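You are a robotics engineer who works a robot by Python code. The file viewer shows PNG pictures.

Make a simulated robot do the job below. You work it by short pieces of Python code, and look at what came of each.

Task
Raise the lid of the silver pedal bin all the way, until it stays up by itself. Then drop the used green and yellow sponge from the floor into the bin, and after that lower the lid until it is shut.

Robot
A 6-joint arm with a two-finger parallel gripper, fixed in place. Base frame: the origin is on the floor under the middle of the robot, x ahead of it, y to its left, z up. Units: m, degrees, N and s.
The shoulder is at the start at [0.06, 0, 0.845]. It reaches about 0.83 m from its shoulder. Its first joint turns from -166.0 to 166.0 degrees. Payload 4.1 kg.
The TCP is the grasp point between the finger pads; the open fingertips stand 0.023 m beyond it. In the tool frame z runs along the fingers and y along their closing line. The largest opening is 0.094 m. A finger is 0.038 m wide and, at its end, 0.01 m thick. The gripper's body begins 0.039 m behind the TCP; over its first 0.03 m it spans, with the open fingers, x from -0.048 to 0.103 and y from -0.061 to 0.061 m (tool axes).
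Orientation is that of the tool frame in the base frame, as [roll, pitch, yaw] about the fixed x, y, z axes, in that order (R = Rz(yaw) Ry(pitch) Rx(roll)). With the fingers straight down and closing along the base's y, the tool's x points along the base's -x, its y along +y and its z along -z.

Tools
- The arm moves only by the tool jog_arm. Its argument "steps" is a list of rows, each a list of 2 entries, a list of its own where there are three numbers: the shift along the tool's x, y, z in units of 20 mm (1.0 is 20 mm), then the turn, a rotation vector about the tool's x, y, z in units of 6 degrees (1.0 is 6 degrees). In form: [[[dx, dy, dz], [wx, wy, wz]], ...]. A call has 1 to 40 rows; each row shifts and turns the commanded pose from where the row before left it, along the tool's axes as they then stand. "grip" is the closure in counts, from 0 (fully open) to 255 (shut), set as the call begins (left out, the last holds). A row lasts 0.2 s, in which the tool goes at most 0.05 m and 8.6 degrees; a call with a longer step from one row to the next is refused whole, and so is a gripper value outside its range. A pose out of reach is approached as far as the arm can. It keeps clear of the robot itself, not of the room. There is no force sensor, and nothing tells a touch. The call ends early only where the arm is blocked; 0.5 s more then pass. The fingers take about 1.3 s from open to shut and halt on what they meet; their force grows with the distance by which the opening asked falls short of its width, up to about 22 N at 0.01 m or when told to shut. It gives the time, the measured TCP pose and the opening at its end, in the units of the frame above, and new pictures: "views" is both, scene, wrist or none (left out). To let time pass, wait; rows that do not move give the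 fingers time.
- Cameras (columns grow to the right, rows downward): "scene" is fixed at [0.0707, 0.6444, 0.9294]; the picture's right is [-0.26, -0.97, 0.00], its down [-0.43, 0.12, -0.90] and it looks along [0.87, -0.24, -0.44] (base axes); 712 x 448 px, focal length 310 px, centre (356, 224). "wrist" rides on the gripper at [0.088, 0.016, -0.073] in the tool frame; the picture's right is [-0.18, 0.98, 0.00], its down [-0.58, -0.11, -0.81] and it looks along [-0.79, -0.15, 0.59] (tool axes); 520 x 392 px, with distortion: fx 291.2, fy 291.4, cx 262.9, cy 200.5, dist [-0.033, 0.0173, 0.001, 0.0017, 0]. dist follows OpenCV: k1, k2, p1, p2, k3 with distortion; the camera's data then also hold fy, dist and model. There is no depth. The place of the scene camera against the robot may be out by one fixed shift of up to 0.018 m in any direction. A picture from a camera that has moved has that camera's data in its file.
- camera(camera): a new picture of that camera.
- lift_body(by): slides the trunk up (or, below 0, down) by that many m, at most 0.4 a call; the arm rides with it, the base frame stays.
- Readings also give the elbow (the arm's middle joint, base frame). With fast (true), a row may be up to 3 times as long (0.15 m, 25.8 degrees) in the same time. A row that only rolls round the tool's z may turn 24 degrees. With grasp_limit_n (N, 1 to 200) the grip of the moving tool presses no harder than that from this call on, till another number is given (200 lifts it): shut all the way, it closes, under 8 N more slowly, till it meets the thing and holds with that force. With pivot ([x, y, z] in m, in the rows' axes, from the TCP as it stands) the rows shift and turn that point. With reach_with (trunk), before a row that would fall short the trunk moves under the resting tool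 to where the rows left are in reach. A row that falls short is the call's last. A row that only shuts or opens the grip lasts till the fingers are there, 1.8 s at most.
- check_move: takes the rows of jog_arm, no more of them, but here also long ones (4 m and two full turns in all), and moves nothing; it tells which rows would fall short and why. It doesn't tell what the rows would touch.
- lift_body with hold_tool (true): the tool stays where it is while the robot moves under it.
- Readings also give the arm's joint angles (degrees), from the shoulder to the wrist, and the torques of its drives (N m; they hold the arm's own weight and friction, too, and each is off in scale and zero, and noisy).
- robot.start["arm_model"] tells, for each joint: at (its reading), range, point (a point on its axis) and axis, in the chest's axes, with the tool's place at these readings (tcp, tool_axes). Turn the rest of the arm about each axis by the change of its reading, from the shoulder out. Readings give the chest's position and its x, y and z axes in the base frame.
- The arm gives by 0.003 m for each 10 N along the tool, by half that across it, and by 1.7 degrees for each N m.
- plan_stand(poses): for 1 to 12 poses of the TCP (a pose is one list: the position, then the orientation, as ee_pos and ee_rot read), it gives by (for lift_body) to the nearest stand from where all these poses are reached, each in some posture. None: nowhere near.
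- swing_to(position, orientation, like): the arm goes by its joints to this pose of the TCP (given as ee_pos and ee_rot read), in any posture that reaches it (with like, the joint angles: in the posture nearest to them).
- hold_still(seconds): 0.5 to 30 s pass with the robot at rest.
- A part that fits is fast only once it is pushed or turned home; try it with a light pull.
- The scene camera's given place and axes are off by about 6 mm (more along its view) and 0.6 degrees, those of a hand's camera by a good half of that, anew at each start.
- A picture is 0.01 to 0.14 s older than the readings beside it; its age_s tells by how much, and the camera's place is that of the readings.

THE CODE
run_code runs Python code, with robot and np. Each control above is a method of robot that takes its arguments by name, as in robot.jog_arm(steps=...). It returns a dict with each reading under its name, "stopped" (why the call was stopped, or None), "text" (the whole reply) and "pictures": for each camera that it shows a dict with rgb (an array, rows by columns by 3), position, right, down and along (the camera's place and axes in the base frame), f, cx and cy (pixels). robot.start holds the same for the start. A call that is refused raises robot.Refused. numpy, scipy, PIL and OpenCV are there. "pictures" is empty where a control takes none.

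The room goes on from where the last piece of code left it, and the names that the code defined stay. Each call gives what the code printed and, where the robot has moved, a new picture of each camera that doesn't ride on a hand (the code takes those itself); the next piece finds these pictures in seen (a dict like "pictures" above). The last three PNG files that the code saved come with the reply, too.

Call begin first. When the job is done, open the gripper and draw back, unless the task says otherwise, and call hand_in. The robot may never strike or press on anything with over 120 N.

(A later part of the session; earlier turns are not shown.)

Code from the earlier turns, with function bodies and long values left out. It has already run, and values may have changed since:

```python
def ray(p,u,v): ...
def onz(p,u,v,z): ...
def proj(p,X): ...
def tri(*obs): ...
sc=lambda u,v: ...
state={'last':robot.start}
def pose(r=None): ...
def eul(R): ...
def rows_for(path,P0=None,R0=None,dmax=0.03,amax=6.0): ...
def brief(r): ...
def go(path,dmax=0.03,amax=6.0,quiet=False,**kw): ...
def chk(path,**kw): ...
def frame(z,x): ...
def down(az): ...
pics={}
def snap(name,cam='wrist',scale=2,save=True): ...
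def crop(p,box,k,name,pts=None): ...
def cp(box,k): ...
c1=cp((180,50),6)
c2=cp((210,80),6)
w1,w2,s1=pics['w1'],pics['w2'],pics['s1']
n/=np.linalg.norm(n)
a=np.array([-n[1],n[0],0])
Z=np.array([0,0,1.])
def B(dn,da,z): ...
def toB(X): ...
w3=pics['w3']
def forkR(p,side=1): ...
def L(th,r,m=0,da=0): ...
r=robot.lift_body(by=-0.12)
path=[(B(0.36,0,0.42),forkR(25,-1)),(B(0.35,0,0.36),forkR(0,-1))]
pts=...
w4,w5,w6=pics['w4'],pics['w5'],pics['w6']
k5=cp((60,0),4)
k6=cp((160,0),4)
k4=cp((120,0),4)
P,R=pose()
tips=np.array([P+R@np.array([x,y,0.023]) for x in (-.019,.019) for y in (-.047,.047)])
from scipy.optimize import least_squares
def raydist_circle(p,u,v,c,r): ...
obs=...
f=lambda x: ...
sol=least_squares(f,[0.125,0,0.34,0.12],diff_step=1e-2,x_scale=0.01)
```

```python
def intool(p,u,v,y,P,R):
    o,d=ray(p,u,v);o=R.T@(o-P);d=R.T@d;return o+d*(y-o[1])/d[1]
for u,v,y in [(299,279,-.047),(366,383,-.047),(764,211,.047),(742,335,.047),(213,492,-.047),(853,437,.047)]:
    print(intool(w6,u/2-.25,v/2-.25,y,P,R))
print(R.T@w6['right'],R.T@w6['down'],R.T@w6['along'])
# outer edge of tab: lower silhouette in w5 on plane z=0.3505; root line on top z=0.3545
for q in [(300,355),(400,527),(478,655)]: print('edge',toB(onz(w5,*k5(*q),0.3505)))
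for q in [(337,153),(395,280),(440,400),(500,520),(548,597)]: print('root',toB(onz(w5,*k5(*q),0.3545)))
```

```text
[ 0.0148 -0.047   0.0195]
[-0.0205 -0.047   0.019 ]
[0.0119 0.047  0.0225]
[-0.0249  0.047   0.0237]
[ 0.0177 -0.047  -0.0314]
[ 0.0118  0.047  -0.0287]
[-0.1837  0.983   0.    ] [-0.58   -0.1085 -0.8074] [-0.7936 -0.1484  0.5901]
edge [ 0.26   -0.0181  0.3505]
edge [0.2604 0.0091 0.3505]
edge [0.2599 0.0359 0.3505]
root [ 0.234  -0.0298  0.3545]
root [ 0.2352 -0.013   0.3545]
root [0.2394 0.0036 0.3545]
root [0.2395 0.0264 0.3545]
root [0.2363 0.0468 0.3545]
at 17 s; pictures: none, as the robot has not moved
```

```python
go([(B(0.30,0,0.3525),forkR(0,-1))],grip=200,dmax=0.01)
r=robot.jog_arm(steps=[[[0,0,0],[0,0,0]]]*4);state['last']=r;brief(r);print(toB(pose()[0]))
snap('w7')
go([(B(0.278,0,0.3525),forkR(0,-1))],dmax=0.005);print(toB(pose()[0]))
snap('w8')
```

```text
t 17.9 pos [0.4893, -0.0748, 0.3518] rot [89.9, -0.2, 134.5] w 0.0201 stopped None
   q [33.5, 90.3, 0.0, 87.3, 102.0, 89.5, -87.5] tq [0.99, -23.1, 1.17, -1.43, -0.15, 0.75, -0.01] elbow [0.3208, -0.174, 0.6857] chest z 0.7257
   err [ 0.0006  0.0001 -0.0007] 0.28
t 18.7 pos [0.4893, -0.0749, 0.3518] rot [89.9, -0.2, 134.5] w 0.0201 stopped None
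   q [33.5, 90.3, 0.0, 87.3, 102.0, 89.6, -87.5] tq [0.54, -23.1, 1.16, -1.02, -0.1, 0.76, 0.03] elbow [0.3208, -0.174, 0.6857] chest z 0.7257
[0.2995 0.0004 0.3518]
t 20.2 pos [0.5052, -0.0603, 0.3531] rot [90.4, 0.2, 134.5] w 0.0201 stopped None
   q [30.2, 90.2, 0.0, 86.4, 105.2, 88.8, -86.9] tq [0.63, -22.55, 0.81, -1.41, 0.02, 0.7, 0.08] elbow [0.3275, -0.1587, 0.686] chest z 0.7257
   err [ 0.0009 -0.0008  0.0006] 0.48
[0.278  0.0012 0.3531]
at 20 s; pictures: scene, w7.png, w8.png
```

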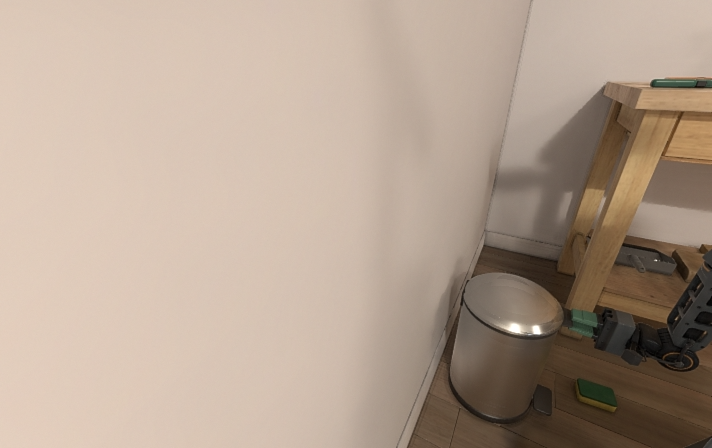

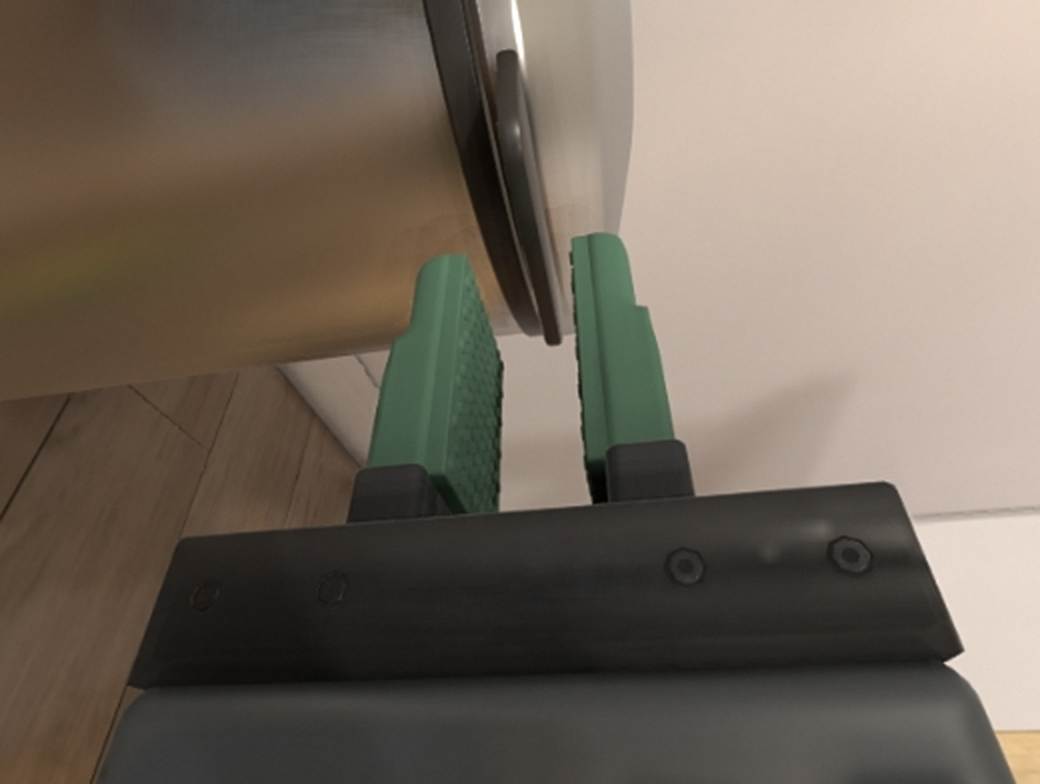

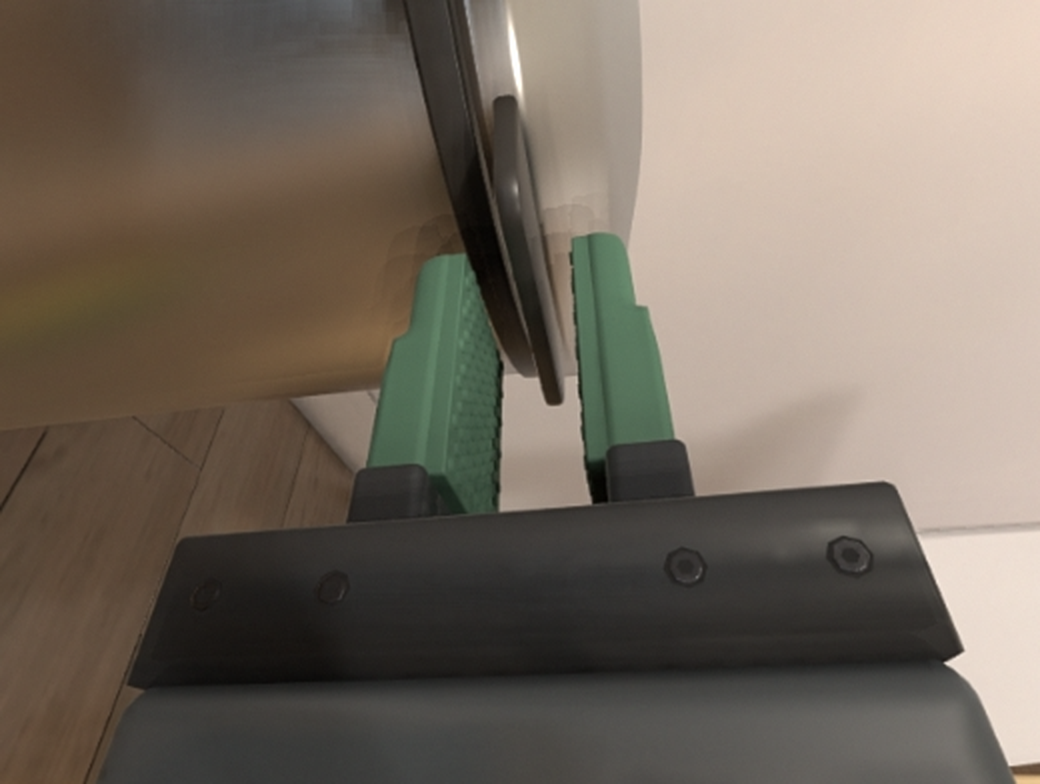

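```python
Hh=B(-0.003,0.0,0.350)
def L(th,r,m=0,da=0):
    t=np.radians(th);return Hh+r*(n*np.cos(t)+Z*np.sin(t))+m*(-n*np.sin(t)+Z*np.cos(t))+da*a
def toL(X):
    d=np.array(X)-Hh;return np.array([np.degrees(np.arctan2(d@Z,d@n)),np.hypot(d@Z,d@n),d@a])
def forkpose(th,g=0.02,r=0.249,p=None):
    if p is None: p=0.55*th
    R=forkR(p,-1);Q=L(th,r,0.0005)
    return Q-0.021*R[:,2]+g/2*R[:,1],R
print(forkR(0,-1)[:,1])
go([(B(0.267,0,0.3525),forkR(0,-1))],dmax=0.004);print(toB(pose()[0]))
snap('w9')
go([forkpose(t) for t in (0,3,6,9,12,15)],dmax=0.007)
snap('w10')
```

```text
[0. 0. 1.]
t 21.0 pos [0.5106, -0.0522, 0.3516] rot [89.8, -0.1, 135.1] w 0.0201 stopped None
   q [28.6, 90.5, 0.0, 85.6, 106.3, 89.0, -86.2] tq [0.86, -23.21, 0.73, -1.54, -0.02, 0.67, 0.04] elbow [0.3371, -0.1492, 0.689] chest z 0.7257
   err [-0.0015 -0.0005 -0.0009] 0.48
[ 0.2684 -0.0007  0.3516]
t 23.9 pos [0.519, -0.0432, 0.4284] rot [98.3, 0.2, 134.2] w 0.0204 stopped None
   q [26.4, 72.1, 0.0, 103.1, 108.6, 80.1, -85.7] tq [0.83, -23.25, 1.06, -2.0, -0.09, 0.94, 0.03] elbow [0.3338, -0.1337, 0.7874] chest z 0.7257
   err [-0.0004  0.0013  0.0006] 0.52
at 24 s; pictures: scene, w9.png, w10.png
```

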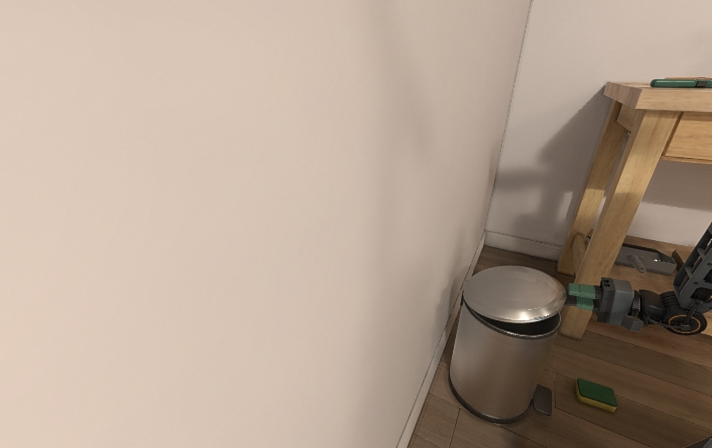

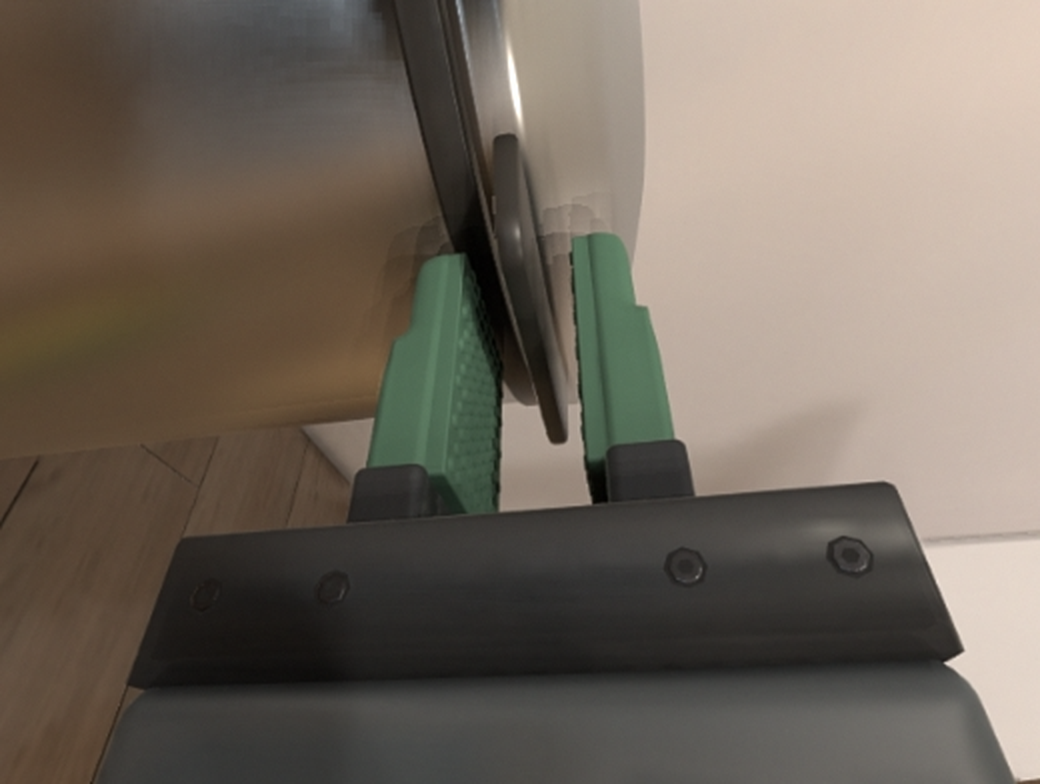

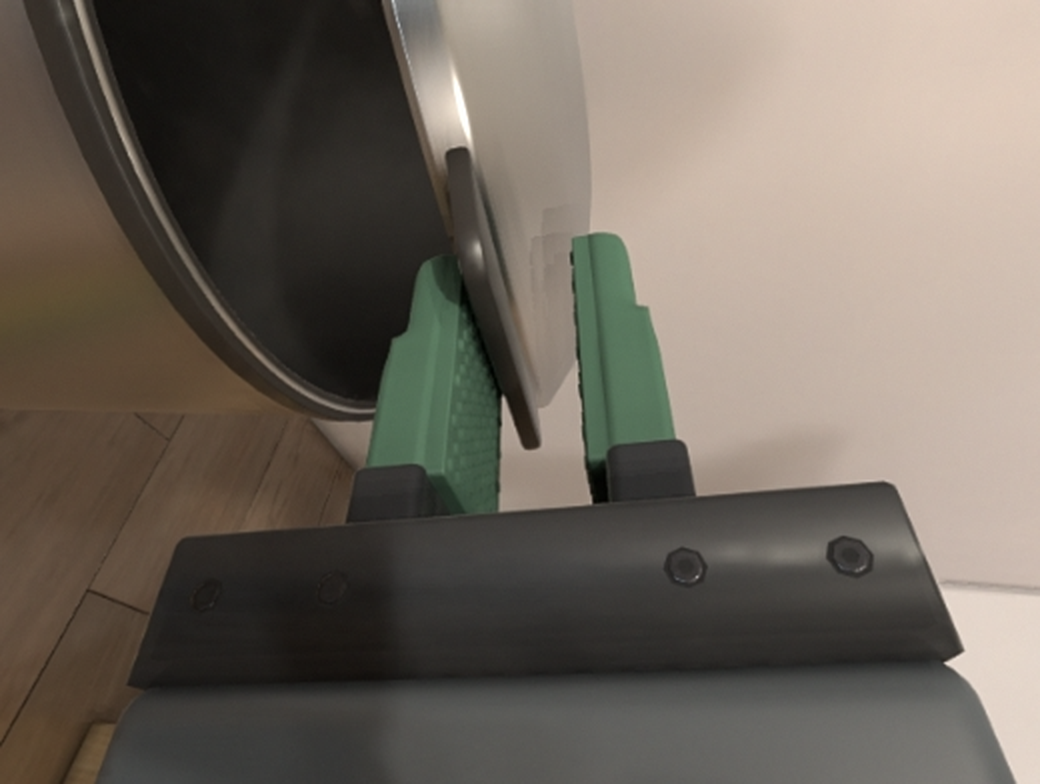

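```python
def tabpts(th):
    return np.array([L(th,0.263,0.0025,da) for da in np.linspace(-.030,.042,12)]+[L(th,r,0.0025,da) for da in (-.031,.0425) for r in np.linspace(.2366,.263,5)])
crop(pics['w10'],(160,20,380,260),4,'c1',tabpts(15))
go([forkpose(t) for t in np.arange(17.5,40.1,2.5)],dmax=0.015)
snap('w11',save=False);crop(pics['w11'],(160,20,380,260),4,'c2',tabpts(40))
```

```text
t 26.3 pos [0.557, -0.0083, 0.5278] rot [112.0, -0.2, 134.7] w 0.0203 stopped None
   q [18.0, 48.9, 0.0, 112.6, 108.9, 60.7, -71.0] tq [0.19, -22.85, 0.53, -3.6, 0.14, 0.87, 0.05] elbow [0.3057, -0.0802, 0.9025] chest z 0.7256
   err [-0.0005 -0.0015  0.0002] 0.2
at 26 s; pictures: scene, c1.png, c2.png
```

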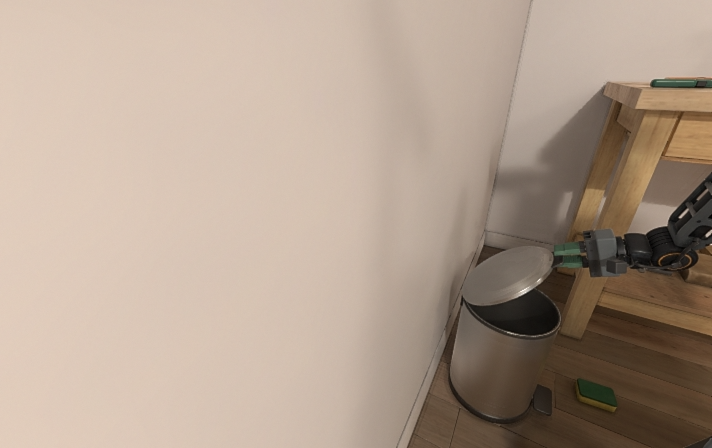

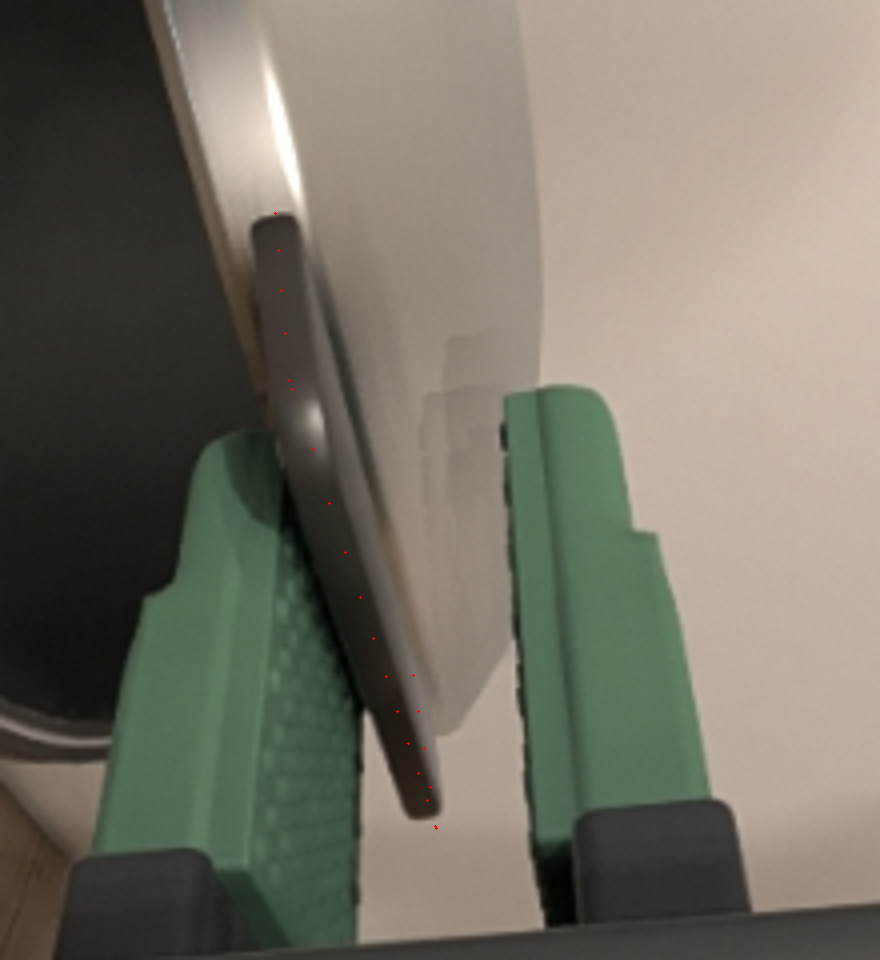

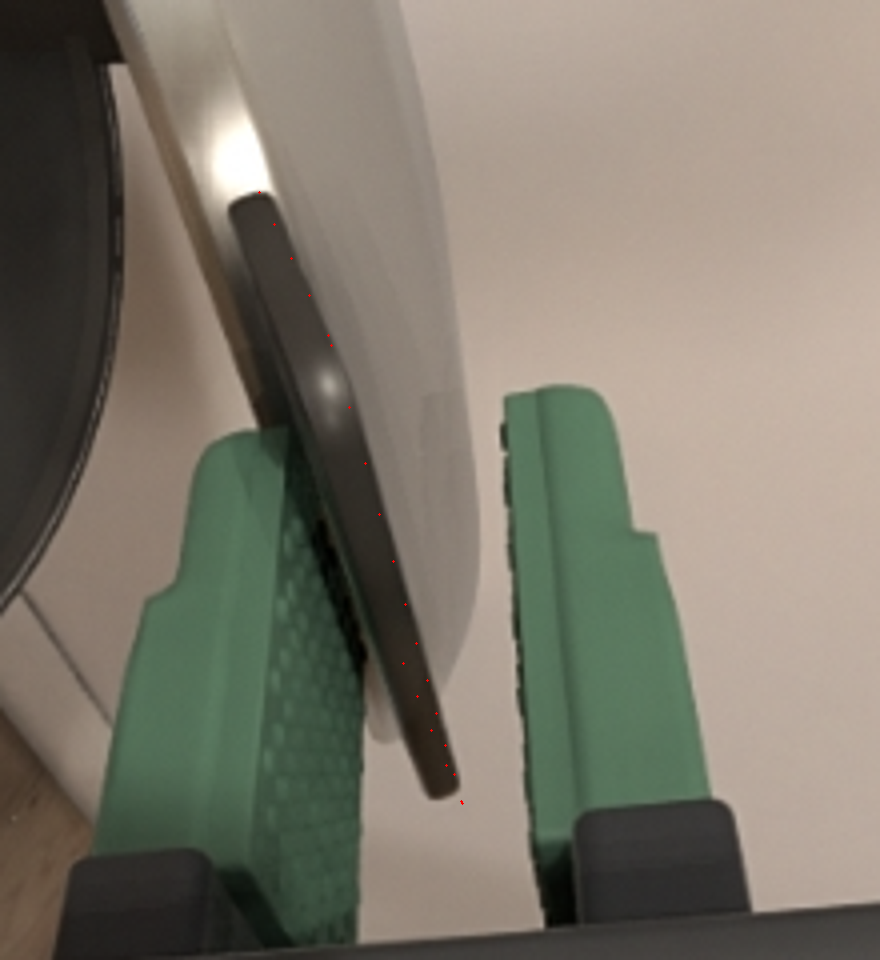

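```python
go([forkpose(t) for t in np.arange(42.5,60.1,2.5)],dmax=0.015)
snap('w12',save=False);crop(pics['w12'],(120,0,380,260),4,'c1',tabpts(60))
go([forkpose(t) for t in np.arange(62,78.1,2)],dmax=0.015)
snap('w13',save=False);crop(pics['w13'],(120,0,380,260),4,'c2',tabpts(78))
crop(robot.camera(camera='scene')['pictures']['scene'],(420,180,640,430),4,'c3')
```

```text
t 28.3 pos [0.6069, 0.0428, 0.5858] rot [123.0, 0.3, 134.9] w 0.02 stopped None
   q [8.0, 39.8, 0.0, 106.3, 100.1, 42.6, -49.4] tq [1.12, -23.51, 0.58, -5.53, 0.4, 0.46, -0.01] elbow [0.2849, -0.0342, 0.9412] chest z 0.7256
   err [-0.0004  0.0005  0.0001] 0.37
t 30.5 pos [0.6605, 0.0964, 0.6157] rot [132.7, 0.1, 135.0] w 0.02 stopped None
   q [-0.4, 41.6, 0.0, 90.5, 73.5, 32.5, -14.4] tq [0.37, -24.8, 1.46, -7.28, 0.43, 0.02, -0.02] elbow [0.2943, 0.0043, 0.935] chest z 0.7256
   err [-0.0011  0.0004  0.0004] 0.39
at 30 s; pictures: scene, c1.png, c2.png, c3.png
```

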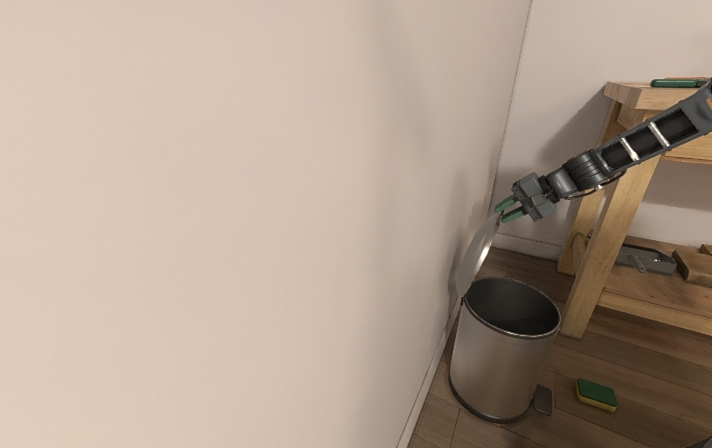

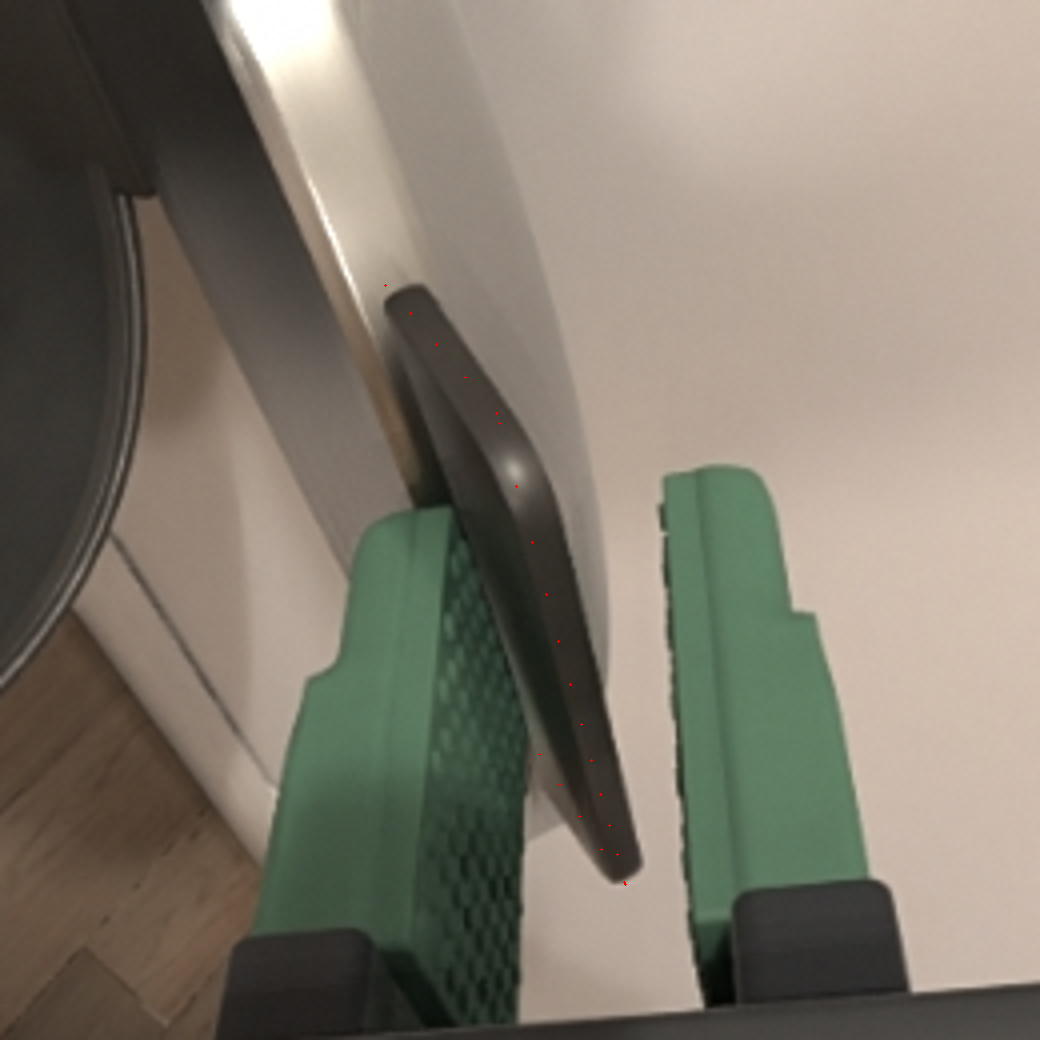

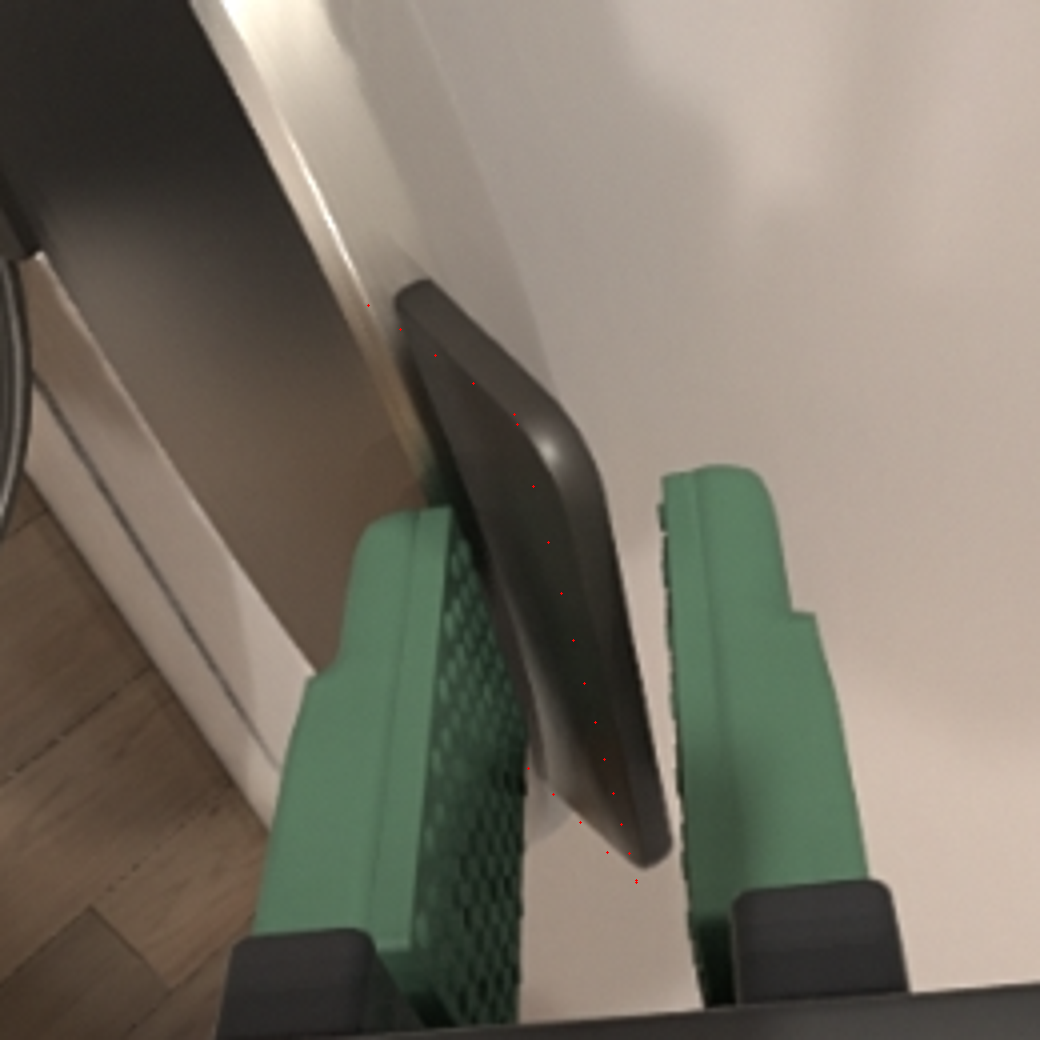

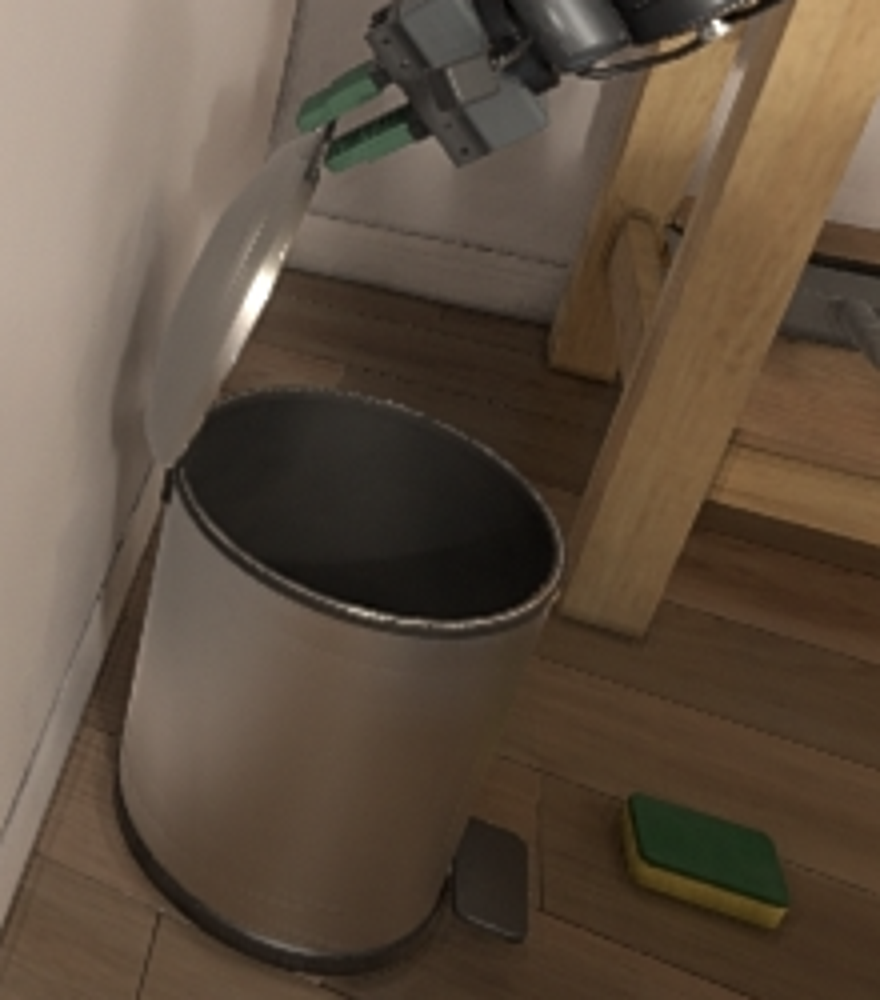

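```python
k11=cp((160,20),4);k12=cp((120,0),4)
obs=[(pics['w11'],*k11(20,595)),(pics['w11'],*k11(110,725)),(pics['w12'],*k12(115,538)),(pics['w12'],*k12(275,790)),(pics['w13'],*k12(35,372)),(pics['w13'],*k12(280,765)),
 (w4,168,146),(w4,234,256),(w3,365,0),(w3,344,92),(w3,306,250),(w1,389,0),(w2,365,120),(w2,519,68),(w2,200,174),(w2,73,219),(w1,235,248)]
def f(x):
    out=[]
    for o in obs:
        c,d=ray(*o);p0=B(x[0],0,x[1]);e=a+x[2]*n;nn=np.cross(d,e);nn/=np.linalg.norm(nn);out.append((c-p0)@nn)
    return out
sol=least_squares(f,[-0.055,0.1,0]);print(sol.x,np.round(sol.fun,4))
go([forkpose(t,r=0.251) for t in np.arange(79,85.1,1)],dmax=0.015)
snap('w14',save=False);crop(pics['w14'],(120,0,460,260),3,'c2',tabpts(85))
```

```text
[-0.0578  0.0892  0.0048] [ 0.0068  0.0046  0.0015  0.0012 -0.0004 -0.0031  0.0022  0.0031  0.0023
  0.     -0.0035  0.0043 -0.0066 -0.0055 -0.0014 -0.0048 -0.0006]
t 32.1 pos [0.6836, 0.1178, 0.6224] rot [136.7, -0.5, 134.5] w 0.02 stopped None
   q [-3.3, 44.9, 0.0, 81.3, 57.7, 32.5, 4.5] tq [0.71, -26.47, 1.04, -6.87, 0.32, -0.02, 0.04] elbow [0.3047, 0.0121, 0.9206] chest z 0.7257
   err [-0.0003 -0.0003  0.0002] 0.53
at 32 s; pictures: scene, c2.png
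```

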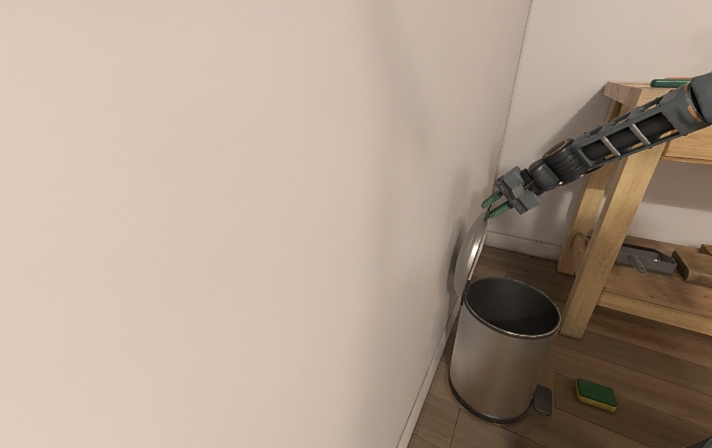

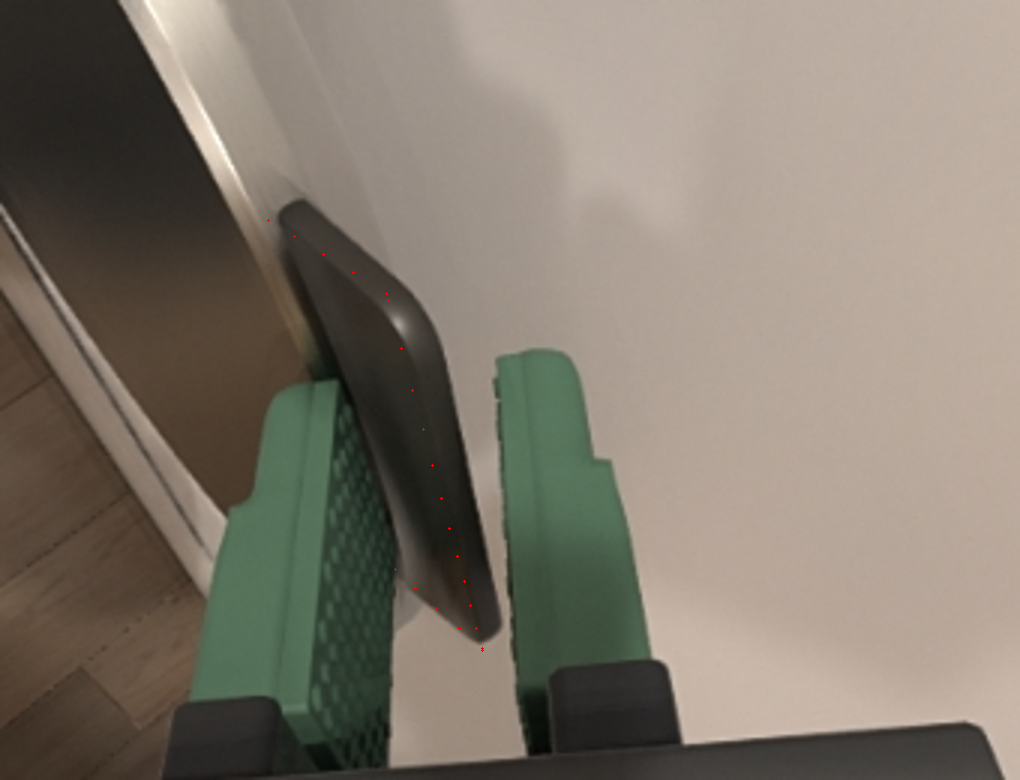

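```python
go([forkpose(t,r=0.251) for t in np.arange(85.5,89.1,0.5)],dmax=0.015)
snap('w15',save=False);crop(pics['w15'],(120,0,460,260),3,'c1',tabpts(89))
go([forkpose(t,r=0.251) for t in np.arange(89.5,92.1,0.5)],dmax=0.015)
snap('w16',save=False);crop(pics['w16'],(120,0,460,260),3,'c2',tabpts(92))
crop(robot.camera(camera='scene')['pictures']['scene'],(420,180,640,430),4,'c3')
```

```text
t 34.2 pos [0.6985, 0.1309, 0.6227] rot [138.8, 0.5, 134.5] w 0.02 stopped None
   q [-5.2, 47.4, 0.0, 75.8, 49.8, 32.7, 13.2] tq [0.35, -27.68, 0.81, -7.5, 0.2, -0.23, -0.04] elbow [0.3119, 0.0255, 0.9122] chest z 0.7256
   err [ 0.0016 -0.0001 -0.0007] 0.55
t 35.8 pos [0.7069, 0.1408, 0.624] rot [140.9, -0.1, 134.9] w 0.02 stopped None
   q [-6.2, 49.6, 0.0, 70.7, 43.2, 35.2, 20.8] tq [1.2, -29.1, 1.0, -7.33, 0.28, -0.24, 0.01] elbow [0.3222, 0.0277, 0.899] chest z 0.7256
   err [0.0002 0.0001 0.0006] 0.39
at 36 s; pictures: scene, c1.png, c2.png, c3.png
```

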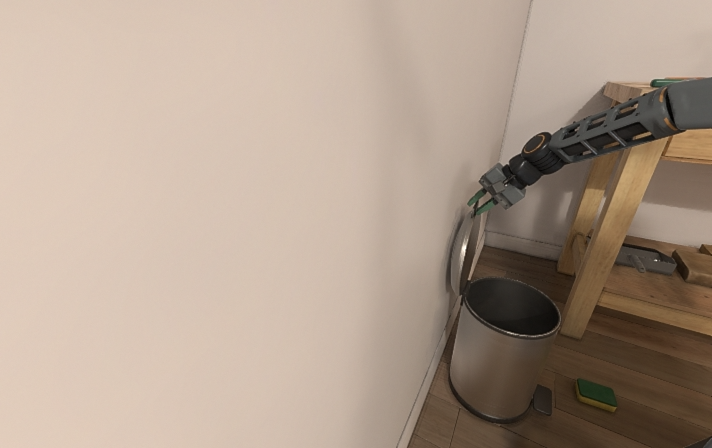

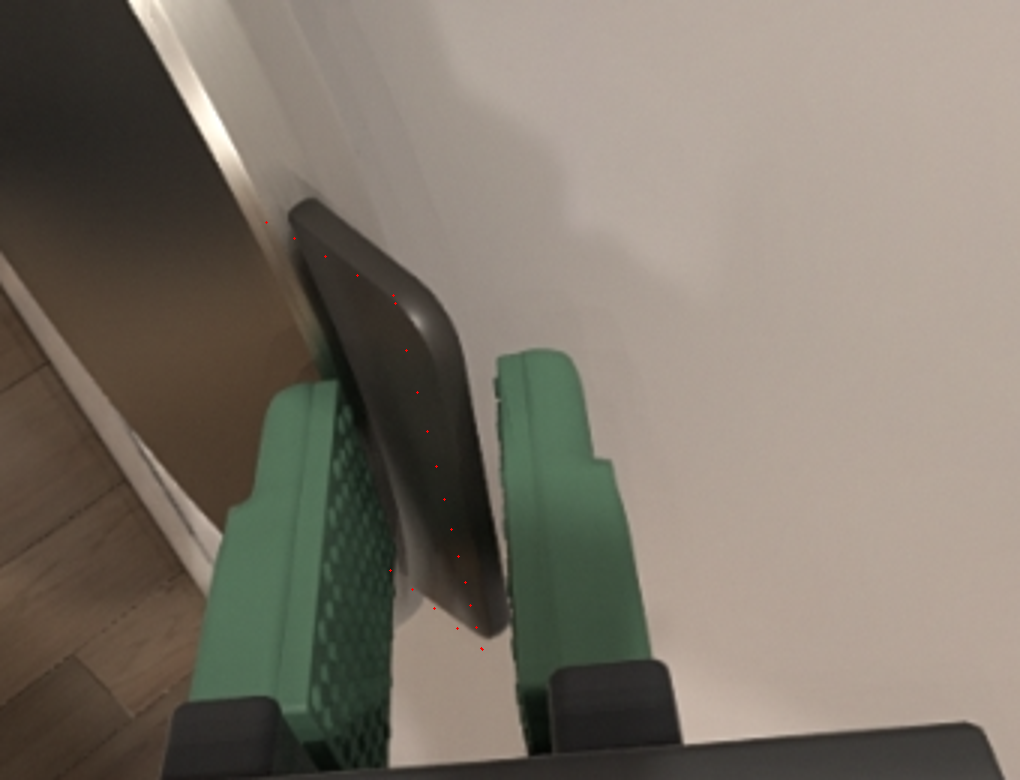

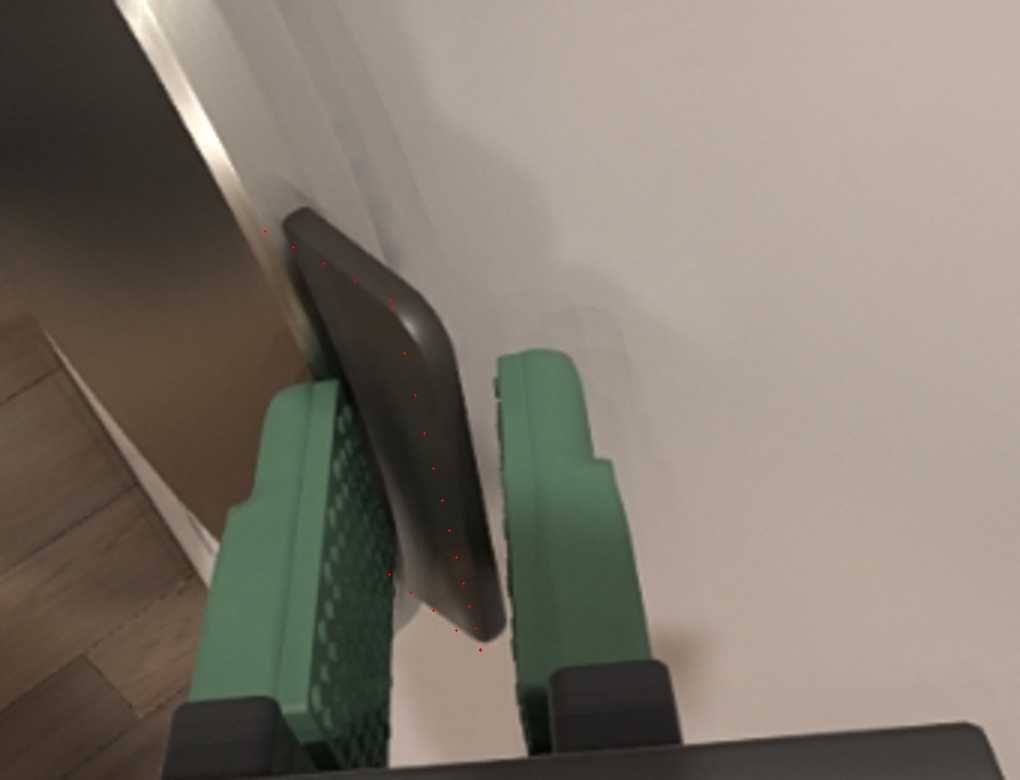

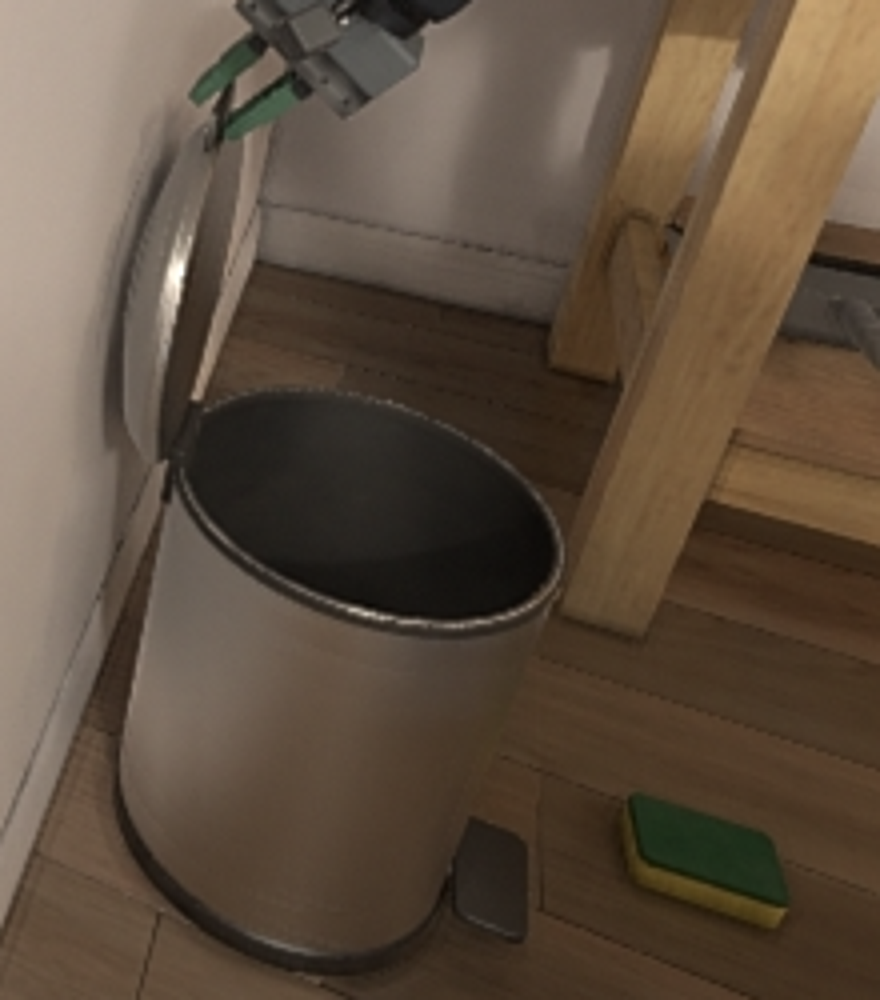

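```python
def wait(k=5,**kw):
    r=robot.jog_arm(steps=[[[0,0,0],[0,0,0]]]*k,**kw);state['last']=r;return r
brief(wait(10,grip=172))
snap('w17',save=False);crop(pics['w17'],(120,0,460,260),3,'c1',np.vstack([tabpts(93),tabpts(96)]))
crop(robot.camera(camera='scene')['pictures']['scene'],(430,170,550,320),6,'c3')
```

```text
t 38.3 pos [0.7069, 0.1408, 0.6241] rot [140.9, -0.1, 134.9] w 0.0301 stopped None
   q [-6.2, 49.6, 0.0, 70.8, 43.3, 35.2, 20.8] tq [0.82, -28.66, 0.93, -7.58, 0.2, -0.28, -0.06] elbow [0.3222, 0.0277, 0.899] chest z 0.7257
at 38 s; pictures: scene, c1.png, c3.png
```

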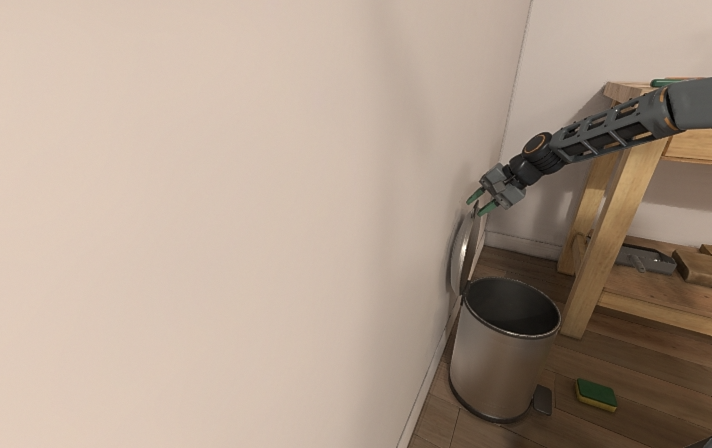

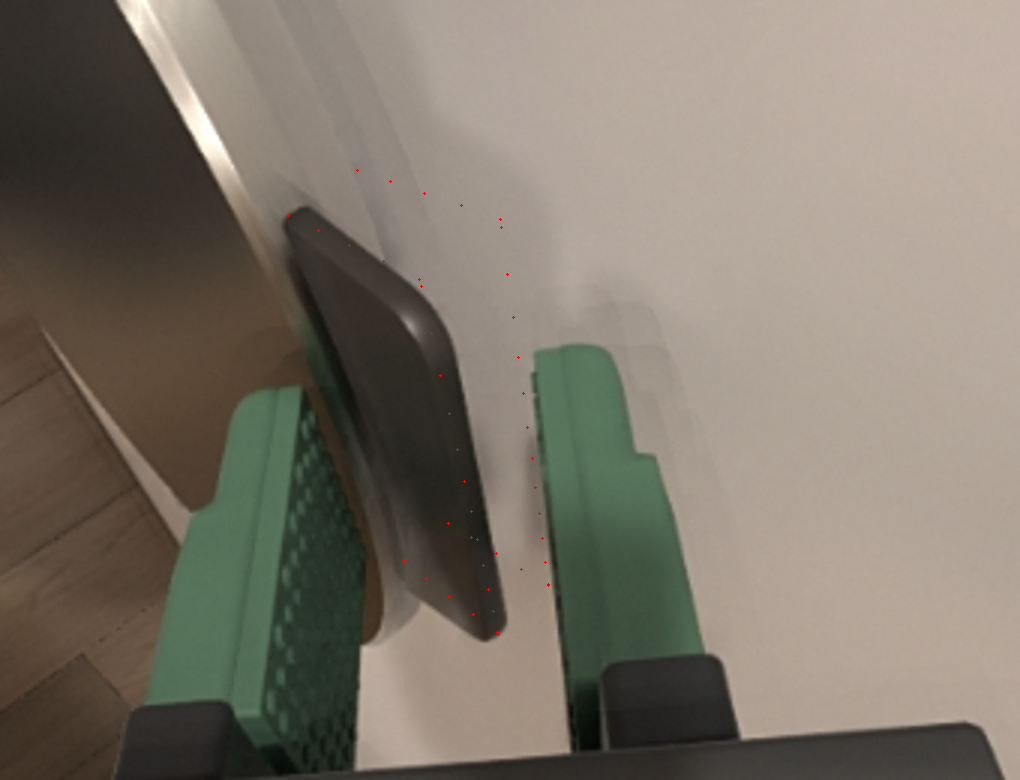

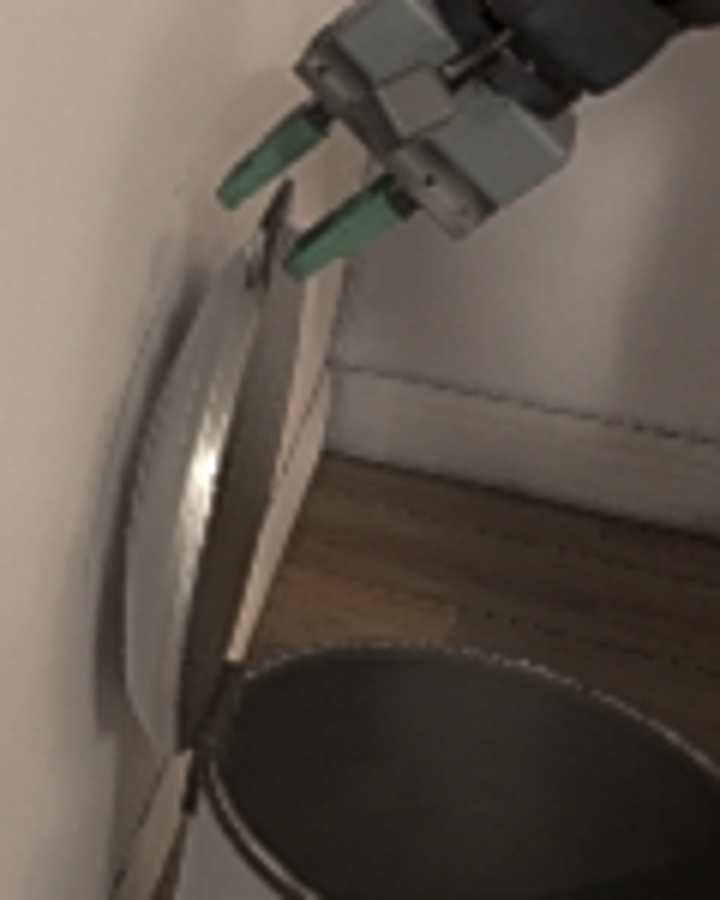

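```python
P,R=pose()
go([(P-0.045*R[:,2],R)],dmax=0.008)
def pushpose(th,r=0.254,p=35):
    # shut fingers; the upper tip corner (y=+0.010,z=0.021) meets the tab's underside
    R=forkR(p,-1);Q=L(th,r,0.0005)
    return Q-0.021*R[:,2]-0.009*R[:,1],R
go([pushpose(85)],dmax=0.008,grip=255);wait(4)
go([pushpose(90.5)],dmax=0.005)
snap('w18',save=False);crop(pics['w18'],(120,0,460,260),3,'c1',np.vstack([tabpts(92.7)]))
crop(robot.camera(camera='scene')['pictures']['scene'],(430,170,550,320),6,'c3')
```

```text
t 40.0 pos [0.6841, 0.1208, 0.6583] rot [140.9, -0.1, 134.9] w 0.0301 stopped None
   q [-4.4, 42.4, 0.0, 77.3, 43.3, 36.7, 19.6] tq [0.59, -26.23, 0.67, -7.61, 0.15, -0.25, 0.03] elbow [0.2965, 0.0209, 0.9302] chest z 0.7256
   err [-0.0027  0.0001 -0.0007] 0.0
t 41.8 pos [0.6739, 0.1072, 0.6094] rot [125.0, -0.3, 134.8] w 0.0 stopped None
   q [-0.5, 45.0, 0.0, 89.5, 89.8, 35.0, -29.0] tq [0.77, -26.5, 0.43, -6.9, 0.28, 0.17, 0.06] elbow [0.3054, 0.0005, 0.9179] chest z 0.7257
   err [0.0011 0.     0.0017] 0.32
t 44.1 pos [0.6921, 0.1222, 0.6084] rot [125.0, 0.1, 134.8] w 0.0 stopped None
   q [-2.3, 47.6, 0.0, 84.6, 88.1, 33.6, -25.6] tq [0.7, -26.78, 1.31, -7.34, 0.38, 0.23, -0.03] elbow [0.3154, 0.0096, 0.9124] chest z 0.7257
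   err [ 0.0019 -0.0021 -0.0003] 0.16
at 44 s; pictures: scene, c1.png, c3.png
```

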